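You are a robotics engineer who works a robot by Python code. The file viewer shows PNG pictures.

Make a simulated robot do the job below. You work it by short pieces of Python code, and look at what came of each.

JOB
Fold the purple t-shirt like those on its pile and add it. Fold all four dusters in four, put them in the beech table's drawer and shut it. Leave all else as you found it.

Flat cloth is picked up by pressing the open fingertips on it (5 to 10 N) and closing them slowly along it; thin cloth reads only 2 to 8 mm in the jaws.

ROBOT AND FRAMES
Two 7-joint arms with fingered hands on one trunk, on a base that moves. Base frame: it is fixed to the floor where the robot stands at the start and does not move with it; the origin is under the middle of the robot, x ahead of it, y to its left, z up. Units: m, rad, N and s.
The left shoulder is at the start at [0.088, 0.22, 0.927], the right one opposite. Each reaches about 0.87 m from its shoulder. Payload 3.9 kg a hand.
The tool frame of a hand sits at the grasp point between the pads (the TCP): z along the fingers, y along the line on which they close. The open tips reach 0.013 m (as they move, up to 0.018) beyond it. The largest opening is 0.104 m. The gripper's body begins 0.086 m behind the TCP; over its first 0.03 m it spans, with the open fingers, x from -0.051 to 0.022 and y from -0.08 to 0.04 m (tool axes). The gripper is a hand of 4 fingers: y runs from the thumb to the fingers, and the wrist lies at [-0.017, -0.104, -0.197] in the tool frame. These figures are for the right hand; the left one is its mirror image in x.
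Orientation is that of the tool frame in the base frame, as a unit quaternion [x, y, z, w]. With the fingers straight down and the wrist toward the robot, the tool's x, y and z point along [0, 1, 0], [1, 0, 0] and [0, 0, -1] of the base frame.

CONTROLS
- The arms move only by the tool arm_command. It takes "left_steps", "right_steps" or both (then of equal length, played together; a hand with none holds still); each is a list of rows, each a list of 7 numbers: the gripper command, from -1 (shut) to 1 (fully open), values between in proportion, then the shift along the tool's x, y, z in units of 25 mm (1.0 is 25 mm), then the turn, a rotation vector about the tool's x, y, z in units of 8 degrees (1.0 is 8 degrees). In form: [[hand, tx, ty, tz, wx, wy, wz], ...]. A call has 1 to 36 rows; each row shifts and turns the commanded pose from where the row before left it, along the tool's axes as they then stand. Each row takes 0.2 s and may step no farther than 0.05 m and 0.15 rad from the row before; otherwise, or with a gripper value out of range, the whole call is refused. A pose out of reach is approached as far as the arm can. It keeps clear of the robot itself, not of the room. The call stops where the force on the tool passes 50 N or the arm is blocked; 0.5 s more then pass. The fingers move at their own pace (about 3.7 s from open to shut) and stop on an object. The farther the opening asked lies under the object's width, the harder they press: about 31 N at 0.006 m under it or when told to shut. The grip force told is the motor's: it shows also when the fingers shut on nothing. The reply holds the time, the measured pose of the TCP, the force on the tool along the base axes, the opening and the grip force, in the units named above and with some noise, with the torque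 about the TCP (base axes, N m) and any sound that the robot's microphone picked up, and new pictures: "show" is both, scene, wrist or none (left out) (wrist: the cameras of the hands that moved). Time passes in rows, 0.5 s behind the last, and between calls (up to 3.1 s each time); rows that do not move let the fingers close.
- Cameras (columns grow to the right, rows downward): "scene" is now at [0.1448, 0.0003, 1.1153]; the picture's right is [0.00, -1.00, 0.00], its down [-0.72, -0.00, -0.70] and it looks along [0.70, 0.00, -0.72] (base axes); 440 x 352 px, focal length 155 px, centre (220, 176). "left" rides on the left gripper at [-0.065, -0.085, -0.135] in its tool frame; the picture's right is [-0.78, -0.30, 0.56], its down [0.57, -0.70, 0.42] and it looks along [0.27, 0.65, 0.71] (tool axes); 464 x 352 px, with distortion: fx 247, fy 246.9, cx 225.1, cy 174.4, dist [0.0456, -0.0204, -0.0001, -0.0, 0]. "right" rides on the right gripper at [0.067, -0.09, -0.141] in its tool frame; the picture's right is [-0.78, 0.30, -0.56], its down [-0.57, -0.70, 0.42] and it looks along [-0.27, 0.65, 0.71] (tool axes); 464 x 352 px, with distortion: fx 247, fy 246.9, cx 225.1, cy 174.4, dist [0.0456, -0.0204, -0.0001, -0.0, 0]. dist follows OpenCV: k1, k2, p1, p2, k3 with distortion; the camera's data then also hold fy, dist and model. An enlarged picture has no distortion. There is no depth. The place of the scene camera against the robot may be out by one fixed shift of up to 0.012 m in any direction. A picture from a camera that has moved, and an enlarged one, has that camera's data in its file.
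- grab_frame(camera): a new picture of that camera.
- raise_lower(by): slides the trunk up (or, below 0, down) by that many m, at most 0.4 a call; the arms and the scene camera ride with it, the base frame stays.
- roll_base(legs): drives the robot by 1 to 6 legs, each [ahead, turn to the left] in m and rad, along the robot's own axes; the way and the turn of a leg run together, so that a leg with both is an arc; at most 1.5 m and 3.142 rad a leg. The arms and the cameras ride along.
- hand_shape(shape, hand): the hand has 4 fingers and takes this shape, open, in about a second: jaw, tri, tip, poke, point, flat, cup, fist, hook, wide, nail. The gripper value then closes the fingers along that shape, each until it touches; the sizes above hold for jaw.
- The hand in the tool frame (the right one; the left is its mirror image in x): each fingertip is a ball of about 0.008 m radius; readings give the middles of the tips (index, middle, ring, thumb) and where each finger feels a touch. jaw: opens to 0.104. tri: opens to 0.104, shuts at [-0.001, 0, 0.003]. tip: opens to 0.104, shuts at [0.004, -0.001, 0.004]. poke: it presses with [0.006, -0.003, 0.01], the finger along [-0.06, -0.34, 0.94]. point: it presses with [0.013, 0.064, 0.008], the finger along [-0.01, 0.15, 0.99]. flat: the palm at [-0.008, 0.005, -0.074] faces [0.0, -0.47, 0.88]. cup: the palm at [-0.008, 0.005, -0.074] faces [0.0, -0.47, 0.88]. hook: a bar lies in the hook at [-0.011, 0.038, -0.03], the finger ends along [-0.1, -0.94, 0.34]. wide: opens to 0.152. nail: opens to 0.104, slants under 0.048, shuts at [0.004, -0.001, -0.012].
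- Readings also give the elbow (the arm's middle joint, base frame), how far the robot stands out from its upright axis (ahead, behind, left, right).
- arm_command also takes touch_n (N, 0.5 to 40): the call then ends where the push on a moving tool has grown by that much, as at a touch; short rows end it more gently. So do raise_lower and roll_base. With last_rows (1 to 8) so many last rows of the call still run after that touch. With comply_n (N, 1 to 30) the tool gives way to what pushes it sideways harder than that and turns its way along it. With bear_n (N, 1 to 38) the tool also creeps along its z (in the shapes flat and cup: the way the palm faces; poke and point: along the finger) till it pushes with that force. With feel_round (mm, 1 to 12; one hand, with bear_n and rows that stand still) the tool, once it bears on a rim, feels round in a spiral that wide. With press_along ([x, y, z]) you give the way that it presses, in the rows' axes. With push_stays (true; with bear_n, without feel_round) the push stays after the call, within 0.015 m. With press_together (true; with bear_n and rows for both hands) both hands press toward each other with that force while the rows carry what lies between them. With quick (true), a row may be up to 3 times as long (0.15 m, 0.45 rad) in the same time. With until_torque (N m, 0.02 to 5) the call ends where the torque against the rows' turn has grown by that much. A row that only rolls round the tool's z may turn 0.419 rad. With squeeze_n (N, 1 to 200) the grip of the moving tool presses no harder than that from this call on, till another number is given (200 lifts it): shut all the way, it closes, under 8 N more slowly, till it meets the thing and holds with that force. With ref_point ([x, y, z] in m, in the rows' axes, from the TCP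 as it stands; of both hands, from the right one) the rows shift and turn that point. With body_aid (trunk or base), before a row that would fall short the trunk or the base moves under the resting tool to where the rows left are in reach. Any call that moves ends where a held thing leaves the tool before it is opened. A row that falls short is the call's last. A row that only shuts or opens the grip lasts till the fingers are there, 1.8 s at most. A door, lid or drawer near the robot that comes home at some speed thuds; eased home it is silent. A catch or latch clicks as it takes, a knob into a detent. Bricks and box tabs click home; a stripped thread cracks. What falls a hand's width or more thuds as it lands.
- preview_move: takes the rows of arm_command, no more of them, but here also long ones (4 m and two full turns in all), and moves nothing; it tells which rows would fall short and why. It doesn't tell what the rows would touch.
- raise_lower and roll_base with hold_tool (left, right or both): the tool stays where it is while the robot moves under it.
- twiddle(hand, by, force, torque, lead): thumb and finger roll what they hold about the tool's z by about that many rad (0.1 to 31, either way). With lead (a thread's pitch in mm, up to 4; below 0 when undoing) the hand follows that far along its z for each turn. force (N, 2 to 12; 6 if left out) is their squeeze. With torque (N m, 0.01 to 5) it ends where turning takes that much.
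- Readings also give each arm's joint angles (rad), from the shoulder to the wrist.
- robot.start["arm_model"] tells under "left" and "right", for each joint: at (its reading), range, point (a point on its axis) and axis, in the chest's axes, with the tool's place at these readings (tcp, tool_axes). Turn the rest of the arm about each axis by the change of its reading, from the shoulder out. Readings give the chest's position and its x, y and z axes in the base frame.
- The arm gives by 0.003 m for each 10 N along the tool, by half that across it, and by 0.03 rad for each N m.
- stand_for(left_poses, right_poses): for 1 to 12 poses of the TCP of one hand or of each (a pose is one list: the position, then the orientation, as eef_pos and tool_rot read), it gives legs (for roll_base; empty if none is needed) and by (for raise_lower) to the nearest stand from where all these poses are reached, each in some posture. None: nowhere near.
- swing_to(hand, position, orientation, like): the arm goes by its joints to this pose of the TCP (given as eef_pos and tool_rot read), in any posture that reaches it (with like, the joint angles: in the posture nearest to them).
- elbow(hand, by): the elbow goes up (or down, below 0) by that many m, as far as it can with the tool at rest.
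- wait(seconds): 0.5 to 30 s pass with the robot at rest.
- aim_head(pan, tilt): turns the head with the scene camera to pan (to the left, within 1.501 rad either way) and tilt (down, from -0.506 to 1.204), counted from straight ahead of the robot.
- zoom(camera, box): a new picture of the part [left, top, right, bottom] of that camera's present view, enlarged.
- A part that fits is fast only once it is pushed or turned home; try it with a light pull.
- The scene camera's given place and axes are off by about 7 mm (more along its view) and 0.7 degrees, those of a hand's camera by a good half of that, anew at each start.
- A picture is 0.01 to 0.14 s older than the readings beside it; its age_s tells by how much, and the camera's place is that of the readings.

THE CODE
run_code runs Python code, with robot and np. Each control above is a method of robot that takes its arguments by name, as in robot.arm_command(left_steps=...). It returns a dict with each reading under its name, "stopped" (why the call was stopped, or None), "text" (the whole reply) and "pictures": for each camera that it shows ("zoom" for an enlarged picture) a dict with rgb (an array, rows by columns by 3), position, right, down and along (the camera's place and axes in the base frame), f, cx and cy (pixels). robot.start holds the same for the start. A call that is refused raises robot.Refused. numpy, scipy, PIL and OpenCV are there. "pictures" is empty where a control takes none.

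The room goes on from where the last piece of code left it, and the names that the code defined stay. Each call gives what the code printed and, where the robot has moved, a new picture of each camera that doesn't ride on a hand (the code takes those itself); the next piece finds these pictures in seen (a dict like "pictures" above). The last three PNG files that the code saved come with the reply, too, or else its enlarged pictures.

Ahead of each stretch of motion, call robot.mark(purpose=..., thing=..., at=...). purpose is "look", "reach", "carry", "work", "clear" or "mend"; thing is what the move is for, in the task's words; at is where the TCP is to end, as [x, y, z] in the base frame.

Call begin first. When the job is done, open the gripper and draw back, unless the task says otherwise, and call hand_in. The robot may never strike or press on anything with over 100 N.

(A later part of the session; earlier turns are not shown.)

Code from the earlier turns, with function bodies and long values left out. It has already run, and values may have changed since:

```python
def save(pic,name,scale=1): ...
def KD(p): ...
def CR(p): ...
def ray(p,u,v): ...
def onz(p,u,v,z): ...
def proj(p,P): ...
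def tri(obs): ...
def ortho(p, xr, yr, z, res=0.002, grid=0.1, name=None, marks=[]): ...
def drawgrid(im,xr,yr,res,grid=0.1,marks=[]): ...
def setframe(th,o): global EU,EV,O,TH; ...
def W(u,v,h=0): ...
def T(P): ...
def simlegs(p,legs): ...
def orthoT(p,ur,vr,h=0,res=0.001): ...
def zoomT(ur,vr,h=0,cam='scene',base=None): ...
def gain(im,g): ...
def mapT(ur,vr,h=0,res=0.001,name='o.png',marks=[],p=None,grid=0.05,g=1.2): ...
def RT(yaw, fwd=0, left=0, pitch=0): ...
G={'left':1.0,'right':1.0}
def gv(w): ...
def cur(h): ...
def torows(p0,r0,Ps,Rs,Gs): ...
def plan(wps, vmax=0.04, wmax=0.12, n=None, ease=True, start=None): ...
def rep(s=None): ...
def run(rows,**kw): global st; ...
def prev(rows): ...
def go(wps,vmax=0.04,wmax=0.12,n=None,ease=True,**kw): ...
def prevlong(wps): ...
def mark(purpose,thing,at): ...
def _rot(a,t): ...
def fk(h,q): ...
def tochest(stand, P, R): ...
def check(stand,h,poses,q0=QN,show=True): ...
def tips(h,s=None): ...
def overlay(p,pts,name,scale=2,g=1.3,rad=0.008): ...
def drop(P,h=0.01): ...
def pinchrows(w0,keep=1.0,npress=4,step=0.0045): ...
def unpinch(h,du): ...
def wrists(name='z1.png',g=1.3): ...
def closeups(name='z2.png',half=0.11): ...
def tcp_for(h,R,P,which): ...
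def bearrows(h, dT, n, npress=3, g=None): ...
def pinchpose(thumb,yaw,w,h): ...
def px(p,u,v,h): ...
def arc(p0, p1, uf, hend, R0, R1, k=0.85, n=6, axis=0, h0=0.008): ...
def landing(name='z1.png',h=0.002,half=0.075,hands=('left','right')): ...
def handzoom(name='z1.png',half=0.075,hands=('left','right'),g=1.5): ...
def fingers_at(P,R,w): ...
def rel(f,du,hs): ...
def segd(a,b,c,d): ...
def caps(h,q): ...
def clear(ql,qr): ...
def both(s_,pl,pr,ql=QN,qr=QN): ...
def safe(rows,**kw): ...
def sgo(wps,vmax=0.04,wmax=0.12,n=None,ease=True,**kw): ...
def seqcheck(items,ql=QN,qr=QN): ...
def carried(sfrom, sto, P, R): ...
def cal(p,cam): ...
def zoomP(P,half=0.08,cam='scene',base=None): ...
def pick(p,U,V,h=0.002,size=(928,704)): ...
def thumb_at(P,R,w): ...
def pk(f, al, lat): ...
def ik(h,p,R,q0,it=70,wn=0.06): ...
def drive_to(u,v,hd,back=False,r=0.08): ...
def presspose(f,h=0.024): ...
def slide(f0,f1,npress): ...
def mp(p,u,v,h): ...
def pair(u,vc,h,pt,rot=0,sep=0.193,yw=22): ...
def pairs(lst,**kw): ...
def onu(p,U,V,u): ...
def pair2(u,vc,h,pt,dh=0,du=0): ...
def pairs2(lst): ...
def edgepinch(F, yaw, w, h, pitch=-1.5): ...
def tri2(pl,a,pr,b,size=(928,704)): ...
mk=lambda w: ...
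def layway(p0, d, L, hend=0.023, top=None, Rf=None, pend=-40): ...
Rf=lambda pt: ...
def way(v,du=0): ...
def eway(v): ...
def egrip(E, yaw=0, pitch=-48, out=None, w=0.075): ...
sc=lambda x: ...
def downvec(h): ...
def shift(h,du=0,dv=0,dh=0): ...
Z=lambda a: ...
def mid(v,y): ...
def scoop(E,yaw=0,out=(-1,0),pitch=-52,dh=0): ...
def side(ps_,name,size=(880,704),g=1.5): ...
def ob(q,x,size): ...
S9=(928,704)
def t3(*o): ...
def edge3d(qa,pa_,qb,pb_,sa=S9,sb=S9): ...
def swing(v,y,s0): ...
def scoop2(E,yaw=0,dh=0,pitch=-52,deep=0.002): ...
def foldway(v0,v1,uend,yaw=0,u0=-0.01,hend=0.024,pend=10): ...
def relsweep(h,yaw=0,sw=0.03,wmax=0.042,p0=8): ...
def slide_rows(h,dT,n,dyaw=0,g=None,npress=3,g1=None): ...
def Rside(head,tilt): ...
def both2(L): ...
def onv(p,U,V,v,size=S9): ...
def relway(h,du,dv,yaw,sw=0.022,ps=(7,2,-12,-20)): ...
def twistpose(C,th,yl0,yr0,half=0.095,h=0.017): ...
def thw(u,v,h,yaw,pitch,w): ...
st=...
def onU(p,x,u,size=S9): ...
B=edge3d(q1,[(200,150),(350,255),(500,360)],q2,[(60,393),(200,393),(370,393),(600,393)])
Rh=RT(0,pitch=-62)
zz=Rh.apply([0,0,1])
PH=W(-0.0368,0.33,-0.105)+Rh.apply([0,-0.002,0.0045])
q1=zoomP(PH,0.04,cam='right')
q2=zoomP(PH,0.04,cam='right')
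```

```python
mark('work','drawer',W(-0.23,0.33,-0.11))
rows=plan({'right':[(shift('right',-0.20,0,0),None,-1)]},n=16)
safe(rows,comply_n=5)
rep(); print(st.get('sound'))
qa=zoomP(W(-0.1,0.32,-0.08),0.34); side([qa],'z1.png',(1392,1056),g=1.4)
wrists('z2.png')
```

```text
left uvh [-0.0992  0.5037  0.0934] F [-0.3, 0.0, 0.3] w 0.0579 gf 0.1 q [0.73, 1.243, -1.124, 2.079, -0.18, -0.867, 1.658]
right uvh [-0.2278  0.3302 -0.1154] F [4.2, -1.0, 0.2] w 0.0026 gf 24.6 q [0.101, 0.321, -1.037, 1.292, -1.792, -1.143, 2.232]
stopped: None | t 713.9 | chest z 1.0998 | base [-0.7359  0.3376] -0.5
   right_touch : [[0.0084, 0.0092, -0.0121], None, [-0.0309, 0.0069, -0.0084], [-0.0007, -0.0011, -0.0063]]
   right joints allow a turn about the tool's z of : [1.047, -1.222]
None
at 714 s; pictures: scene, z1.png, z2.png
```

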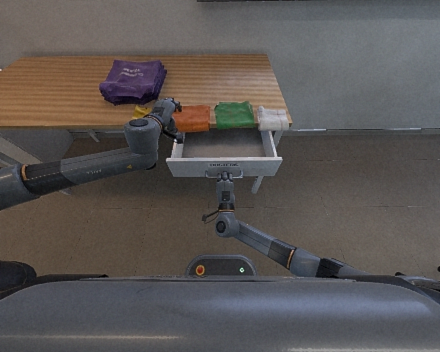

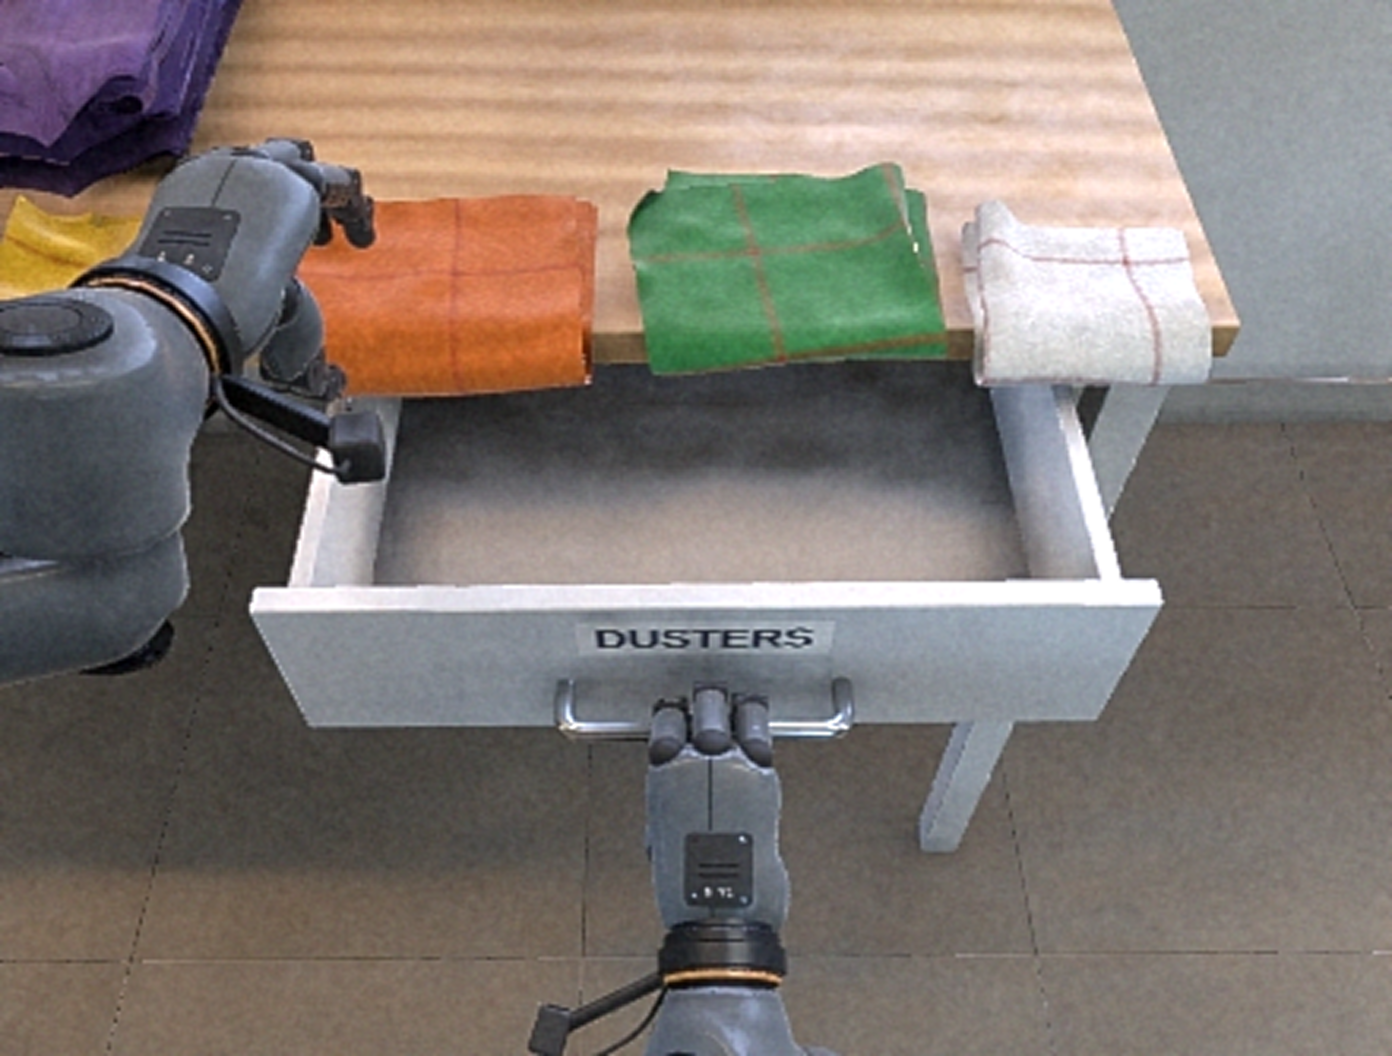

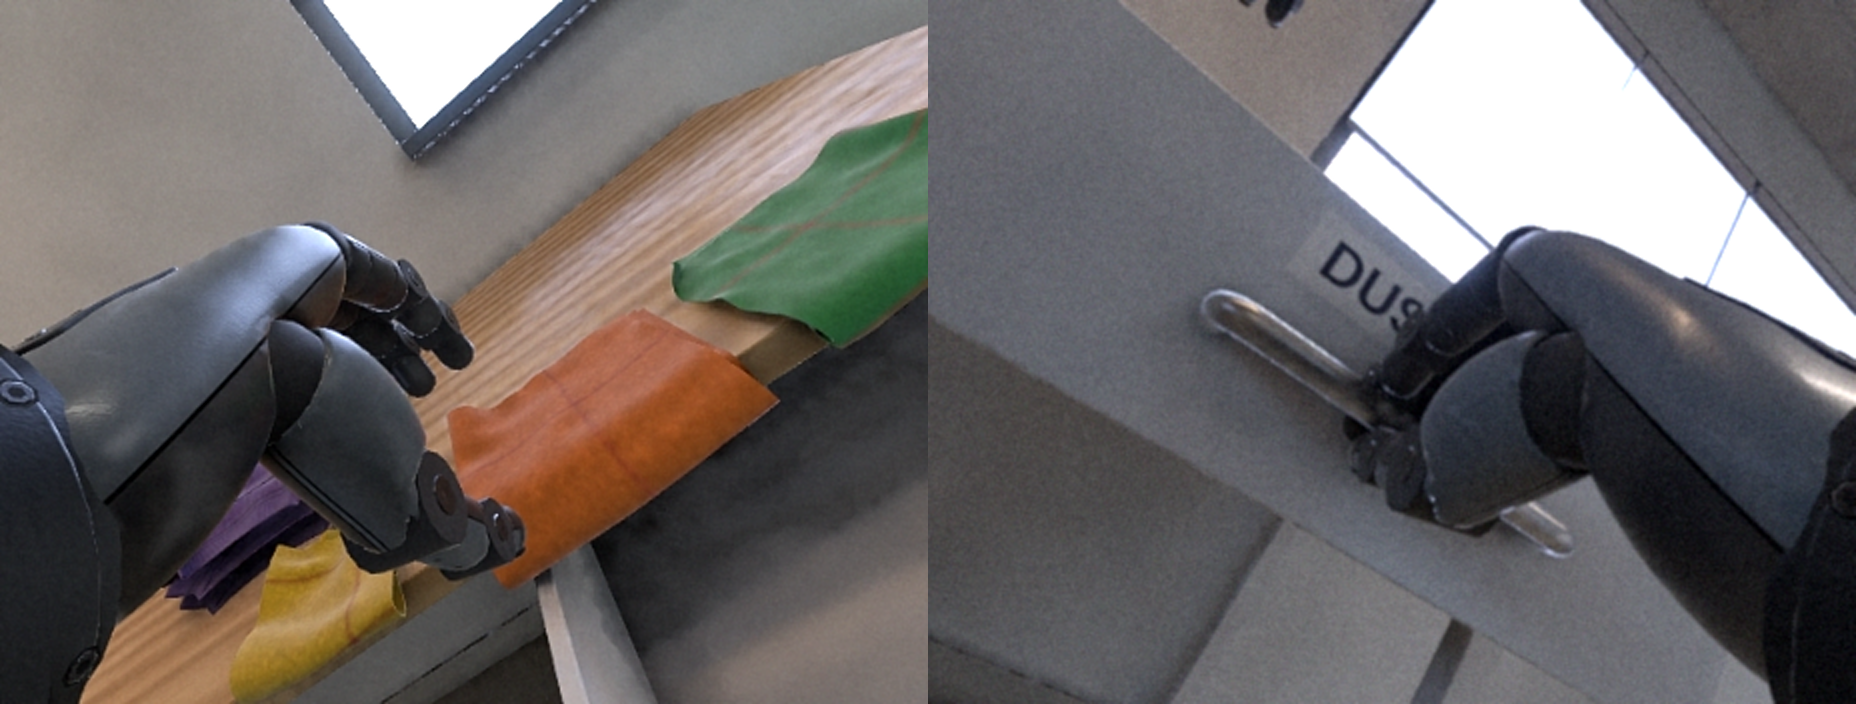

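```python
SB=(1392,1056)
def pk(x,h_): return pick(qa,x[0],x[1],h_,SB).round(4)
print('front top',pk((253,602),-0.028),pk((1163,600),-0.028),'back of the front',pk((258,588),-0.028),pk((1157,580),-0.028))
uin=pk((700,582),-0.028)[0]
for h_ in (-0.035,-0.045,-0.055):
    print(h_,'R wall top out/in',pk((1120,579),h_),pk((1102,579),h_),pk((1055,392),h_),'L',pk((290,586),h_),pk((305,586),h_))
for h_ in (-0.12,-0.135,-0.145,-0.155):
    print(h_,'floor R',pk((1029,578),h_),pk((990,390),h_),'L',pk((373,584),h_),pk((402,400),h_))
pl=cal(robot.grab_frame(camera='left')['pictures']['left'],'left')
for h_ in (-0.035,-0.045,-0.055): print(h_,'L wall top (left cam)',pick(pl,560,690,h_),pick(pl,583,690,h_))
for h_ in (-0.135,-0.145,-0.155): print(h_,'L floor (left cam)',pick(pl,648,690,h_))
for d in (0.12,0.16,0.2): print(d,prev(plan({'right':[(shift('right',-d,0,0),None,-1)]},n=16)).split('right fingertips')[0][:200])
```

```text
front top [-0.1963  0.5616 -0.028 ] [-0.1967  0.0765 -0.028 ] back of the front [-0.1862  0.5608 -0.028 ] [-0.1822  0.0765 -0.028 ]
-0.035 R wall top out/in [-0.1756  0.093  -0.035 ] [-0.1755  0.1028 -0.035 ] [-0.0184  0.1012 -0.035 ] L [-0.1791  0.5467 -0.035 ] [-0.1791  0.5385 -0.035 ]
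-0.045 R wall top out/in [-0.1673  0.0882 -0.045 ] [-0.1673  0.0982 -0.045 ] [-0.007   0.0965 -0.045 ] L [-0.1709  0.5507 -0.045 ] [-0.1709  0.5424 -0.045 ]
-0.055 R wall top out/in [-0.159   0.0834 -0.055 ] [-0.159   0.0936 -0.055 ] [ 0.0043  0.0919 -0.055 ] L [-0.1626  0.5547 -0.055 ] [-0.1627  0.5462 -0.055 ]
-0.12 floor R [-0.1041  0.1101 -0.12  ] [ 0.0804  0.1082 -0.12  ] L [-0.1077  0.5284 -0.12  ] [ 0.071   0.5308 -0.12  ]
-0.135 floor R [-0.0916  0.1043 -0.135 ] [ 0.0975  0.1024 -0.135 ] L [-0.0953  0.5331 -0.135 ] [ 0.0879  0.5356 -0.135 ]
-0.145 floor R [-0.0833  0.1005 -0.145 ] [ 0.1089  0.0985 -0.145 ] L [-0.0871  0.5363 -0.145 ] [ 0.0991  0.5388 -0.145 ]
-0.155 floor R [-0.075   0.0967 -0.155 ] [ 0.1203  0.0946 -0.155 ] L [-0.0788  0.5395 -0.155 ] [ 0.1103  0.542  -0.155 ]
-0.035 L wall top (left cam) [-0.0849  0.5487 -0.035 ] [-0.0901  0.5382 -0.035 ]
-0.045 L wall top (left cam) [-0.0761  0.5536 -0.045 ] [-0.0816  0.5425 -0.045 ]
-0.055 L wall top (left cam) [-0.0673  0.5585 -0.055 ] [-0.0731  0.5468 -0.055 ]
-0.135 L floor (left cam) [-0.0248  0.541  -0.135 ]
-0.145 L floor (left cam) [-0.0169  0.544  -0.145 ]
-0.155 L floor (left cam) [-0.0091  0.5469 -0.155 ]
0.12 every row is in reach

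0.16 every row is in reach

0.2 every row is in reach
at 714 s; pictures: scene
```

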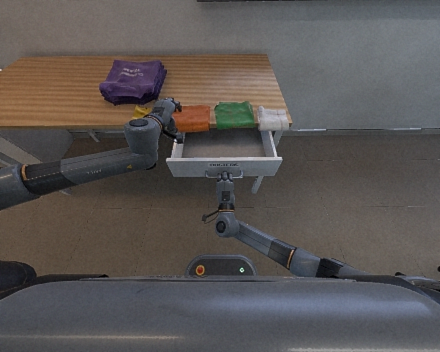

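```python
mark('work','drawer',W(-0.385,0.33,-0.115))
rows=plan({'right':[(shift('right',-0.16,0,0),None,-1)]},n=20,ease=False)
safe(rows,comply_n=5,touch_n=8)
rep()
qa=zoomP(W(-0.16,0.32,-0.08),0.34); side([qa],'z1.png',(1392,1056),g=1.4)
```

```text
left uvh [-0.0998  0.5038  0.0939] F [-0.1, 0.1, 0.3] w 0.0579 gf 0.1 q [0.73, 1.243, -1.124, 2.079, -0.178, -0.867, 1.656]
right uvh [-0.3623  0.3298 -0.1165] F [2.6, 0.8, -0.1] w 0.0019 gf 24.7 q [-0.127, 0.424, -1.178, 1.489, -1.901, -1.316, 2.176]
stopped: stopped in row 19 (right hand): the force on the tool changed by as much as was asked; the commanded pose now lies on the row's line, as far along as the tool got | t 720.2 | chest z 1.0999 | base [-0.736   0.3376] -0.5
   right_touch : [[0.0077, 0.008, -0.0113], None, [-0.0308, 0.0066, -0.0093], [-0.0008, -0.0005, -0.005]]
   stopped in row 19 (right hand) : the force on the tool changed by as much as was asked; the commanded pose now lies on the row's line, as far along as the tool got
   right joints allow a turn about the tool's z of : [1.222, -1.396]
at 720 s; pictures: scene, z1.png
```

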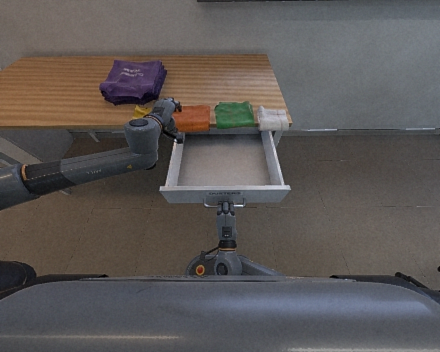

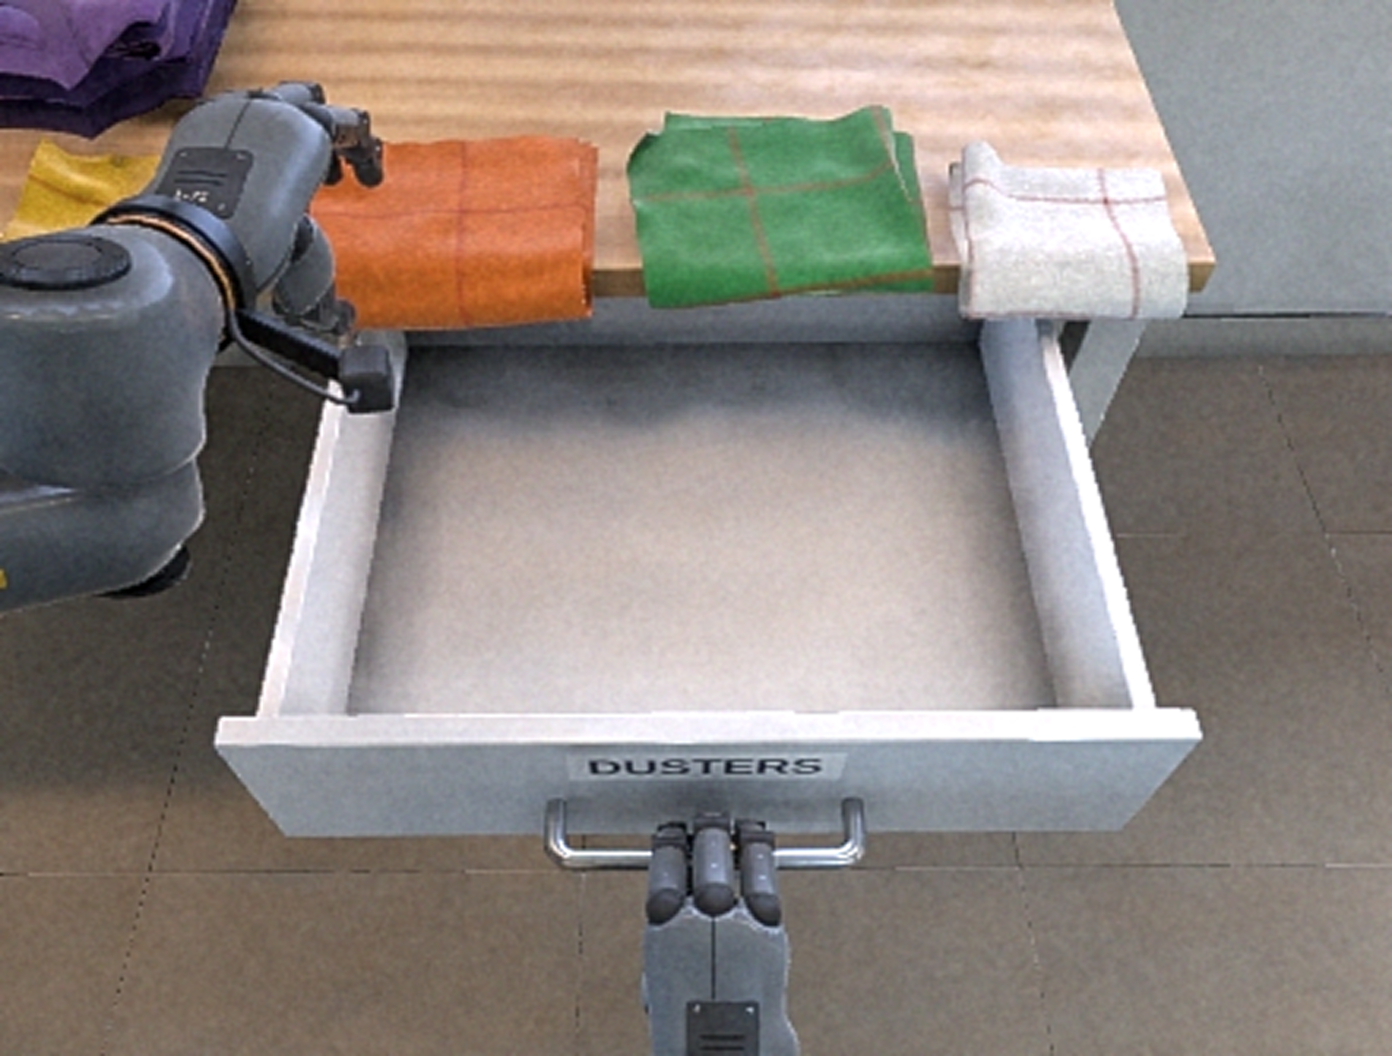

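```python
print('front top',pk((217,745),-0.028),pk((1201,740),-0.028),'inner',pk((700,712),-0.028))
print('floor back corners',pk((408,346),-0.145),pk((978,340),-0.145),'front visible',pk((346,715),-0.145),pk((1058,708),-0.145))
pl=cal(robot.grab_frame(camera='left')['pictures']['left'],'left'); side([pl],'z1.png',S9,g=2)
for nm,xs in [('orange',[(350,328),(460,325),(590,316)]),('green',[(652,305),(775,295),(932,285)]),('white',[(965,317),(1080,317),(1185,316)])]:
    print(nm,[pk(x,-0.012) for x in xs])
```

```text
front top [-0.339   0.5599 -0.028 ] [-0.3377  0.0788 -0.028 ] inner [-0.3204  0.3238 -0.028 ]
floor back corners [ 0.0844  0.5387 -0.145 ] [ 0.09    0.0992 -0.145 ] front visible [-0.2568  0.5364 -0.145 ] [-0.2531  0.1004 -0.145 ]
orange [array([-0.0452,  0.5339, -0.012 ]), array([-0.0426,  0.4667, -0.012 ]), array([-0.0343,  0.3871, -0.012 ])]
green [array([-0.0238,  0.3489, -0.012 ]), array([-0.0143,  0.2717, -0.012 ]), array([-0.0047,  0.1719, -0.012 ])]
white [array([-0.036 ,  0.1554, -0.012 ]), array([-0.0362,  0.0844, -0.012 ]), array([-0.0354,  0.0193, -0.012 ])]
at 720 s; pictures: z1.png
```

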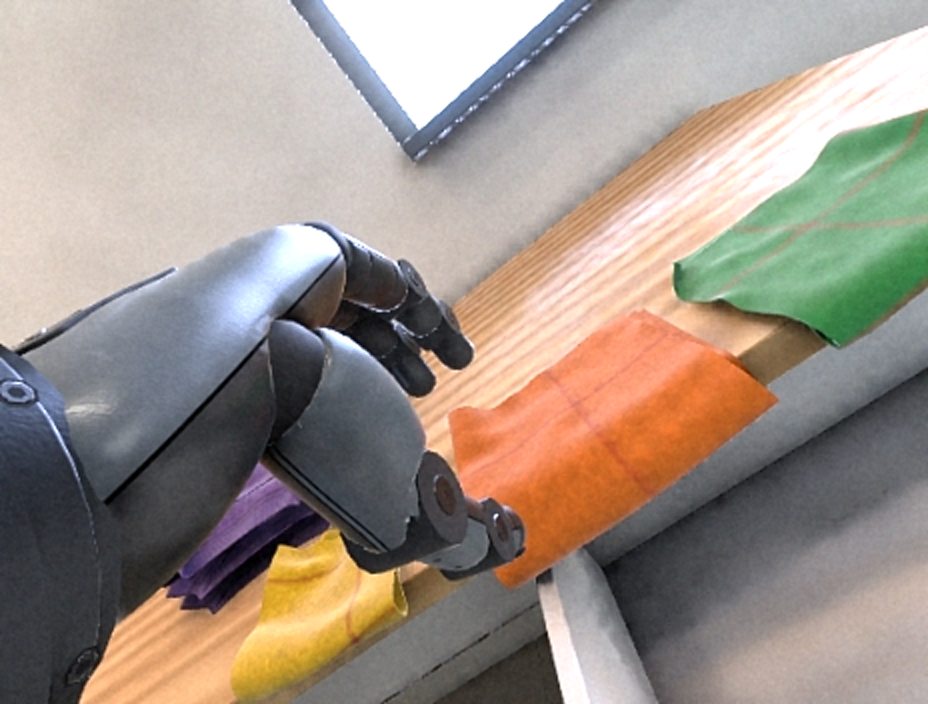

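```python
EU0=-0.0085
def scoop3(v,yaw,pitch=-46,h0=-0.04,w0=0.088,deep=0.0,dh=0):
    return [thw(EU0-d,v,hh+dh,yaw,pitch+dp,ww) if ww>0 else thw(EU0-d,v,hh+dh,yaw,pitch+dp,0.002)[:2]+(-1,) for d,hh,ww,dp in
            [(0.0135,h0,w0,-1),(0.0135,max(h0+0.008,-0.022),0.066,-1),(0.0135,-0.010,0.05,0),(0.0125,0.0,0.036,0),(0.010,0.008,0.025,1),(0.005,0.014,0.014,2),(deep,0.016,0,3)]]
SL=scoop3(0.468,-4,h0=-0.041); SR=scoop3(0.264,4,h0=-0.032,dh=-0.001)
p,R=cur('right')
rel=[(p+R.apply([0,0.003,-0.002]),R,gv(0.034))]
wr=[(p+R.apply([0,0.006,-0.036]),R,gv(0.04)),(W(-0.40,0.315,-0.04),RT(2,pitch=-55),gv(0.045)),(W(-0.375,0.30,0.045),RT(3,pitch=-48),gv(0.055)),(W(-0.22,0.275,0.05),RT(4,pitch=-46),gv(0.075)),thw(-0.085,0.264,-0.03,4,-47,0.088),SR[0]]
pl_,Rl_=cur('left')
wl=[(pl_,Rl_,None),(W(-0.10,0.50,0.088),RT(-6,pitch=-37),gv(0.062)),(W(-0.098,0.49,0.07),RT(-5,pitch=-40),gv(0.07)),(W(-0.085,0.477,0.035),RT(-4,pitch=-45),gv(0.082)),thw(-0.07,0.468,-0.04,-4,-47,0.088),SL[0]]
start={'right':(rel[0][0],R,gv(0.034)),'left':(pl_,Rl_,G['left'])}
rows=plan({'left':wl,'right':wr},vmax=0.035); print(len(rows['left']),prev(rows).split('left fingertips')[0])
s_=(-0.736,0.3376,-0.5,1.0999)
_=check(s_,'right',[x[:2] for x in wr],st['right_joint angles']); _=check(s_,'left',[x[:2] for x in wl[3:]],st['left_joint angles'])
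print({k:st[k] for k in st if 'elbow' in k})
```

```text
23 right hand would fall short: row 11, 12, 13, 14, 15 (row 11: the arm would meet the robot's body; short by 0.014 m and 0.017 rad; another posture of the arm reaches the last pose; with body_aid the robot looks for a place from which the rows are in reach)

   r [-0.39  0.33 -0.1 ] err 0.000 q [-0.4   0.35 -0.96  1.61 -2.2  -1.13  2.22] margin 0.66 j5 elbow [-0.04 -0.29 -0.26]
   r [-0.4   0.31 -0.04] err 0.000 q [-0.59  0.44 -0.9   1.96 -2.08 -0.86  2.02] margin 0.55 j4 elbow [-0.09 -0.31 -0.23]
   r [-0.37  0.3   0.05] err 0.000 q [-0.71  0.34 -0.87  2.28 -1.73 -0.62  1.5 ] margin 0.23 j4 elbow [-0.12 -0.28 -0.22]
   r [-0.22  0.27  0.05] err 0.000 q [-0.28  0.11 -0.65  2.09 -1.02 -0.59  0.92] margin 0.42 j4 elbow [ 0.01 -0.23 -0.28]
   r [-0.05  0.27  0.01] err 0.000 q [ 0.23  0.14 -0.48  1.48 -1.01 -0.47  1.26] margin 0.54 j2 elbow [ 0.17 -0.25 -0.27]
   r [0.01 0.27 0.01] err 0.000 q [ 0.46  0.2  -0.52  1.21 -1.06 -0.44  1.5 ] margin 0.60 j2 elbow [ 0.23 -0.25 -0.24]
   l [-0.08  0.48  0.04] err 0.000 q [ 0.3   0.74 -0.75  1.8  -0.71 -0.72  1.53] margin 0.72 j4 elbow [ 0.18  0.4  -0.21]
   l [-0.04  0.47 -0.  ] err 0.000 q [ 0.31  0.48 -0.61  1.48 -0.96 -0.51  1.58] margin 0.88 j2 elbow [ 0.19  0.33 -0.24]
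   l [ 0.01  0.47 -0.  ] err 0.000 q [ 0.43  0.4  -0.56  1.26 -1.02 -0.41  1.63] margin 0.80 j2 elbow [ 0.22  0.31 -0.24]
{'left_elbow': [0.0771, 0.5258, 1.041], 'right_elbow': [-0.173, -0.2409, 0.8259]}
at 720 s; pictures: scene
```

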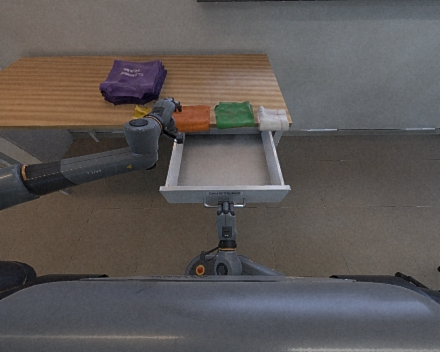

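```python
for (v1,v2,y1,p1,p2) in [(0.29,0.24,8,-52,-42),(0.28,0.2,10,-50,-40),(0.30,0.26,15,-45,-32),(0.27,0.17,5,-50,-42)]:
    wr=[(p+R.apply([0,0.006,-0.034]),R,gv(0.04)),(W(-0.392,v1,-0.045),RT(y1*0.6,pitch=p1),gv(0.045)),(W(-0.36,v2,0.035),RT(y1,pitch=p2),gv(0.052)),(W(-0.22,(v2+0.264)/2,0.055),RT(y1*0.7,pitch=-44),gv(0.075)),thw(-0.085,0.262,-0.03,4,-47,0.088),SR[0]]
    rows=plan({'left':wl,'right':wr},vmax=0.035); print((v1,v2,y1,p1,p2),len(rows['left']),prev(rows).split('left fingertips')[0][:160])
```

```text
(0.29, 0.24, 8, -52, -42) 23 right hand would fall short: row 11, 12, 13, 14 (row 11: the arm would meet the robot's body; short by 0.018 m and 0.035 rad; another posture of the arm reaches
(0.28, 0.2, 10, -50, -40) 24 every row is in reach

(0.3, 0.26, 15, -45, -32) 24 right hand would fall short: row 11, 12 (row 11: the arm would meet the robot's body; short by 0.017 m and 0.035 rad; another posture of the arm reaches the las
(0.27, 0.17, 5, -50, -42) 25 every row is in reach
at 720 s; pictures: scene
```

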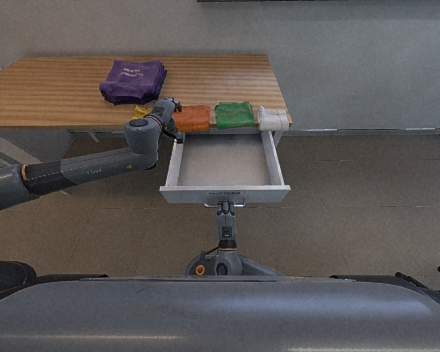

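```python
mark('reach','green and orange dusters',SR[0][0])
ok=sgo({'right':[(p+R.apply([0,0.003,0.0]),R,gv(0.018)),(p+R.apply([0,0.006,-0.005]),R,gv(0.033))]},n=5,ease=False)
print(st['stopped'],st['right_wrist_force'],st['right_gripper_width'],st.get('right_touch'))
v1,v2,y1,p1,p2=0.28,0.2,10,-50,-40
wr=[(p+R.apply([0,0.007,-0.034]),R,gv(0.04)),(W(-0.392,v1,-0.045),RT(y1*0.6,pitch=p1),gv(0.045)),(W(-0.36,v2,0.035),RT(y1,pitch=p2),gv(0.052)),(W(-0.22,(v2+0.264)/2,0.055),RT(y1*0.7,pitch=-44),gv(0.075)),thw(-0.085,0.262,-0.03,4,-47,0.088),thw(-0.05,0.264,-0.033,4,-47,0.088)]
wl[-2]=thw(-0.08,0.468,-0.034,-4,-47,0.088); wl[-1]=thw(-0.055,0.468,-0.041,-4,-47,0.088)
if ok and st['right_gripper_width']>0.028: sgo({'left':wl,'right':wr},vmax=0.03)
rep(); print({k:T(st[k]) for k in st if 'elbow' in k},[T(tips(h)[3]) for h in ('left','right')])
handzoom('z1.png',0.09,g=1.8)
qa=zoomP(W(-0.16,0.32,-0.04),0.36); side([qa],'z2.png',(1392,1056),g=1.4)
```

```text
None [0.1, -0.3, 0.2] 0.0291 None
left uvh [-0.0215  0.4654 -0.0015] F [-0.6, -0.2, 0.2] w 0.0851 gf 0.1 q [0.686, 0.805, -1.168, 1.466, -0.787, -0.764, 2.019]
right uvh [-0.0157  0.2657  0.0072] F [-0.1, -0.3, -0.2] w 0.0883 gf 0.0 q [0.543, 0.511, -0.883, 1.388, -0.869, -0.693, 1.724]
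stopped: None | t 726.7 | chest z 1.1002 | base [-0.7359  0.3376] -0.5
   left joints allow a turn about the tool's z of : [0.698, -1.222]
   right joints allow a turn about the tool's z of : [1.222, -6.109]
{'left_elbow': array([-0.4709,  0.7306,  0.1459]), 'right_elbow': array([-0.4889,  0.01  ,  0.086 ])} [array([-0.0544,  0.4678, -0.0413]), array([-0.0495,  0.2635, -0.0335])]
at 727 s; pictures: scene, z1.png, z2.png
```

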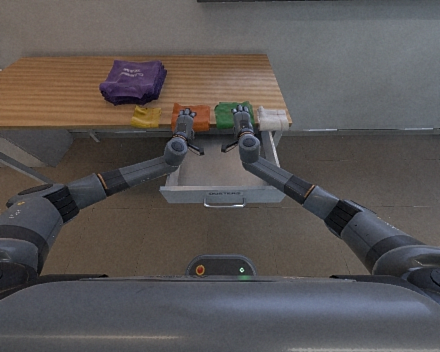

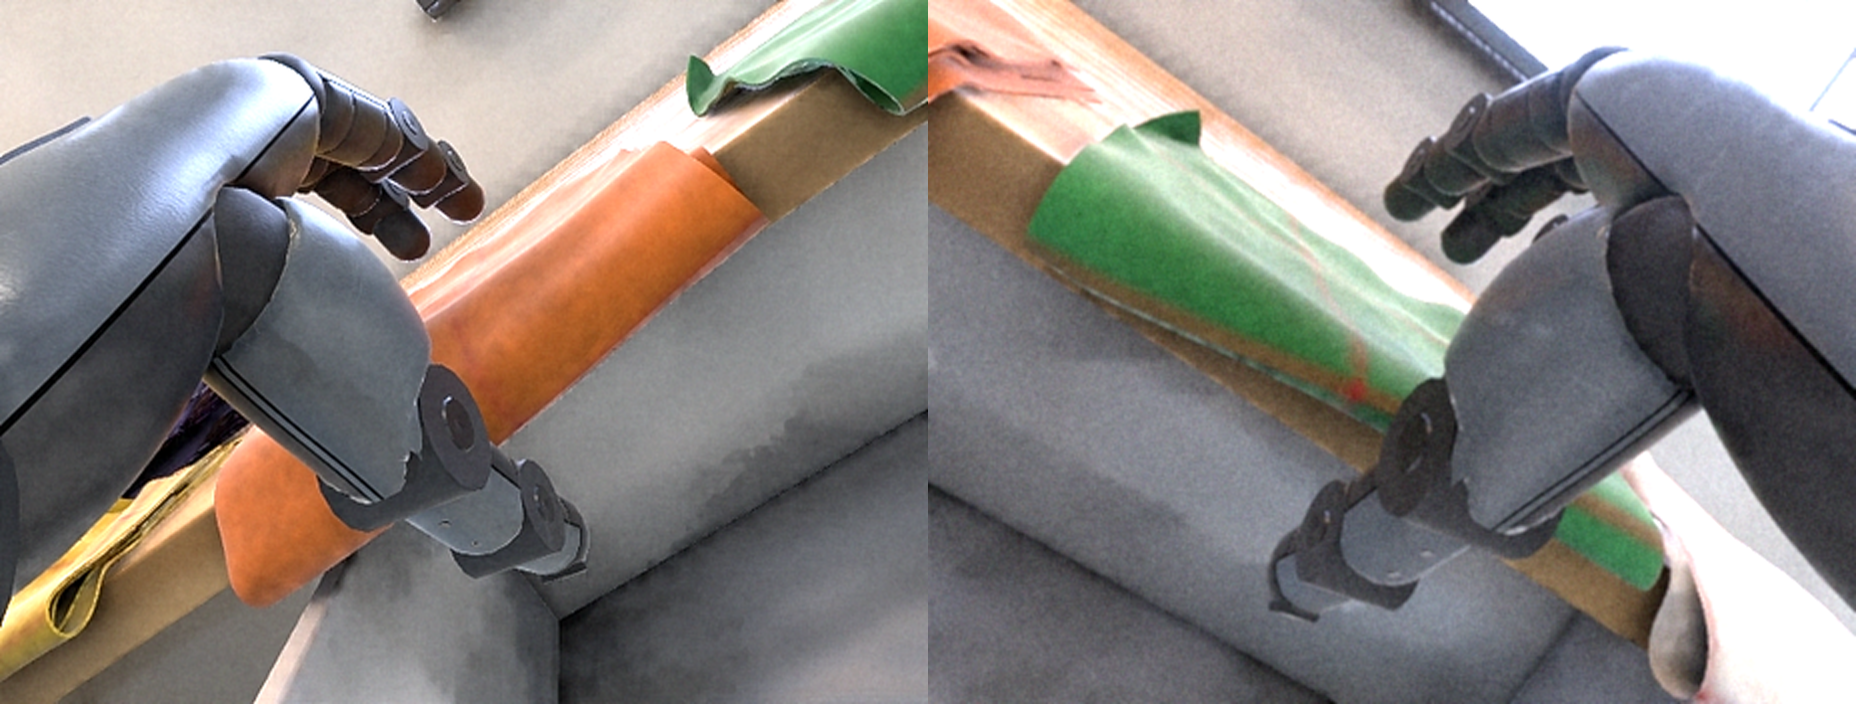

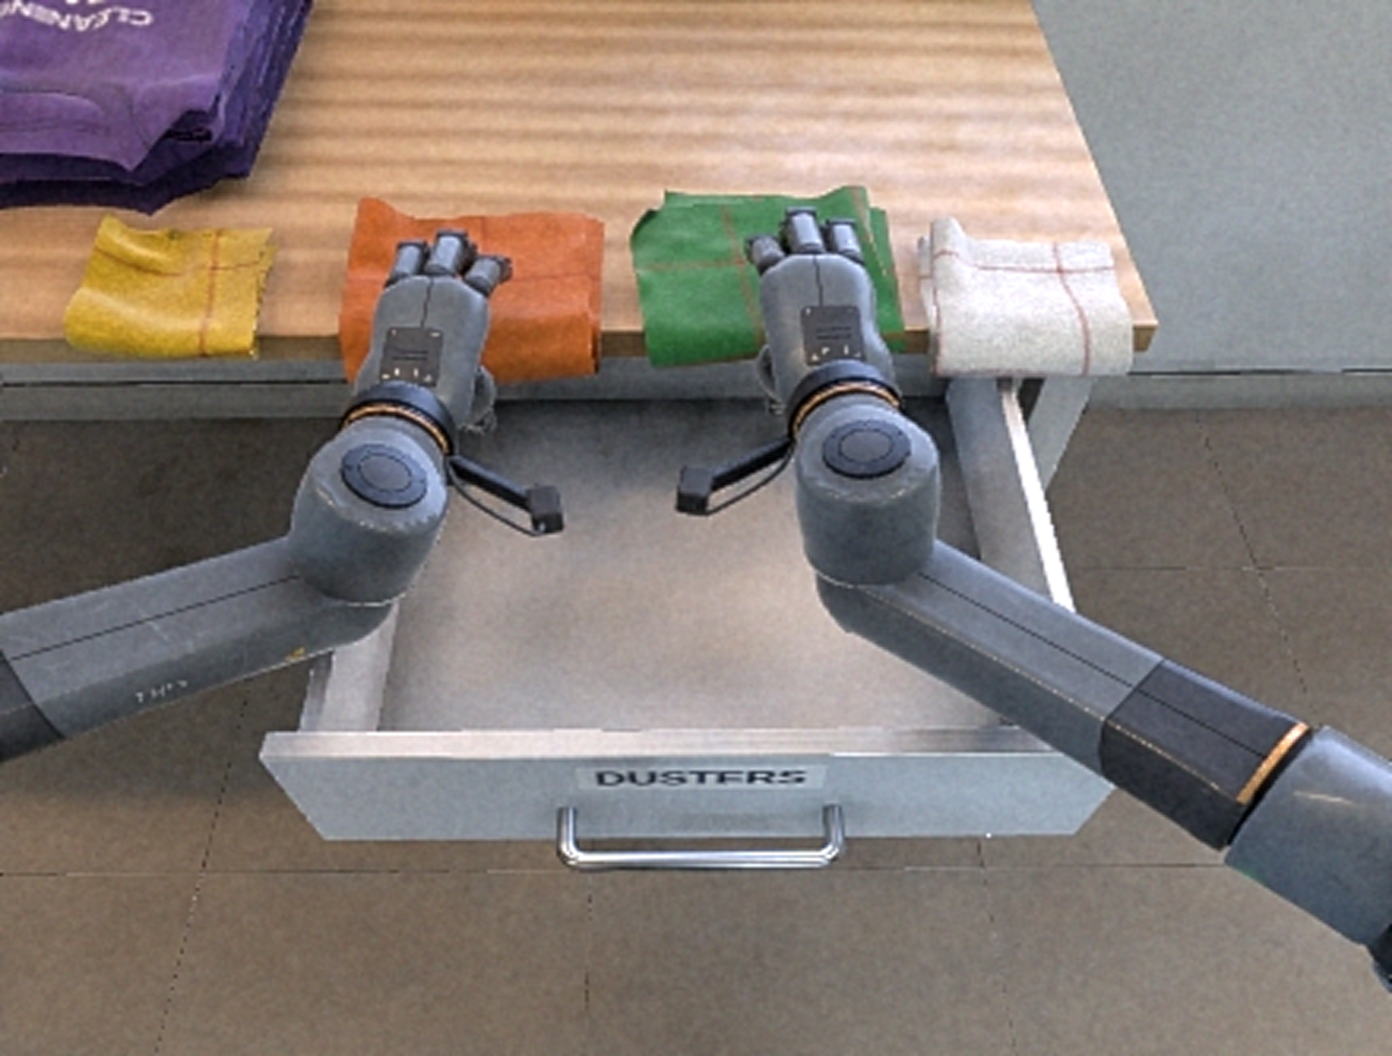

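```python
qg=zoomP(cur('right')[0],0.09,cam='right'); qo=zoomP(cur('left')[0],0.09,cam='left')
for u_ in (-0.02,-0.03,-0.04): print(u_,'dot',onU(qg,(429,392),u_),'loop bottom',onU(qg,(400,392),u_),onU(qg,(440,418),u_),'orange bottom',onU(qo,(505,438),u_))
print('slab bottom',onU(qg,(400,445),EU0),'slab top',onU(qg,(60,105),EU0),'left cam slab top',onU(qo,(745,135),EU0),'bottom',onU(qo,(830,187),EU0))
print('green near-left',t3((qg,(102,235),S9),(qa,(652,366),SB)), 'near-right',t3((qg,(735,580),S9),(qa,(903,350),SB)))
qg2=zoomP(W(-0.02,0.3,0),0.05,cam='right'); ql2=zoomP(W(-0.01,0.35,0.005),0.04,cam='left'); side([qg2,ql2],'z1.png',S9,g=1.8)
```

```text
-0.02 dot [-0.02    0.2687 -0.0036] loop bottom [-0.02    0.2746 -0.0075] [-0.02    0.2625 -0.0075] orange bottom [-0.02    0.4738 -0.0252]
-0.03 dot [-0.03    0.2719 -0.0011] loop bottom [-0.03    0.2774 -0.0048] [-0.03    0.266  -0.0048] orange bottom [-0.03    0.4702 -0.0219]
-0.04 dot [-0.04    0.2751  0.0013] loop bottom [-0.04    0.2803 -0.0021] [-0.04    0.2696 -0.0021] orange bottom [-0.04    0.4665 -0.0186]
slab bottom [-0.0085  0.2627 -0.0223] slab top [-0.0085  0.3768  0.0014] left cam slab top [-0.0085  0.3824  0.0018] bottom [-0.0085  0.374  -0.0202]
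green near-left (array([-0.025 ,  0.3495, -0.0132]), [0.0003, 0.0003]) near-right (array([-0.0299,  0.1775,  0.0034]), [0.0015, 0.0015])
at 727 s; pictures: z1.png
```

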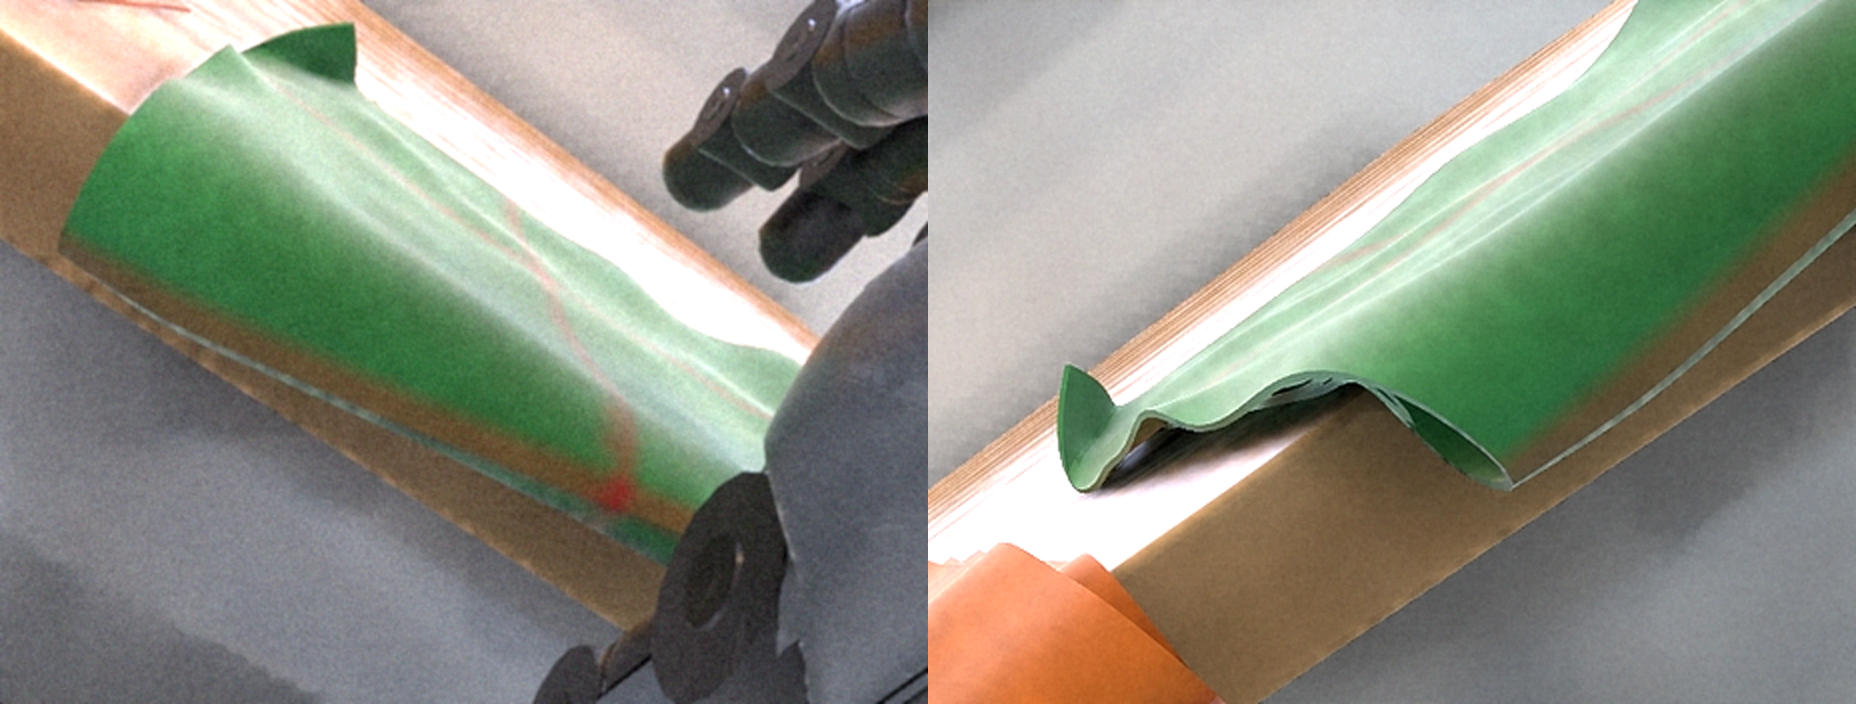

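```python
def sc(v,yaw,L,pitch=-47,dh=0):
    out=[]
    for i,(d,hh,ww) in enumerate(L):
        x=thw(EU0-d,v,hh+dh,yaw,pitch+i*0.5,max(ww,0.002)); out.append(x if ww>0 else x[:2]+(-1,))
    return out
LG=[(0.016,-0.028,0.08),(0.0125,-0.012,0.06),(0.0115,0.003,0.044),(0.006,0.0125,0.035),(-0.004,0.0155,0.028),(-0.012,0.0165,0.018),(-0.012,0.017,0)]
LO=[(0.018,-0.039,0.085),(0.0135,-0.022,0.068),(0.0135,-0.006,0.05),(0.011,0.006,0.036),(0.006,0.013,0.026),(0.001,0.016,0.016),(0.001,0.017,0)]
mark('reach','green and orange dusters',W(0.008,0.262,0.025))
rows=plan({'left':sc(0.468,-4,LO),'right':sc(0.262,4,LG)},n=19,ease=False)
for h in rows: rows[h]+=[[-1,0,0,0,0,0,0]]*2
safe(rows,squeeze_n=13)
rep()
handzoom('z1.png',0.08,g=1.8)
qa=zoomP(W(0.03,0.36,0.0),0.25); side([qa],'z2.png',(1392,1056),g=1.4)
```

```text
left uvh [-0.0062  0.4675  0.0239] F [-4.9, 0.1, 0.5] w 0.0138 gf 5.1 q [0.745, 0.831, -1.159, 1.496, -0.618, -0.737, 1.908]
right uvh [0.0079 0.2628 0.0246] F [-0.1, -0.2, 0.2] w 0.0 gf 12.9 q [0.621, 0.517, -0.88, 1.367, -0.679, -0.674, 1.599]
stopped: None | t 731.3 | chest z 1.0997 | base [-0.7359  0.3376] -0.5
   right_mean force : [-0.13, -0.17, 0.32]
   left joints allow a turn about the tool's z of : [6.109, -1.396]
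   left_mean force : [-4.74, 0.0, 0.38]
   right joints allow a turn about the tool's z of : [1.222, -6.109]
   left_touch : [None, None, None, [0.0061, -0.0196, 0.012]]
at 732 s; pictures: scene, z1.png, z2.png
```

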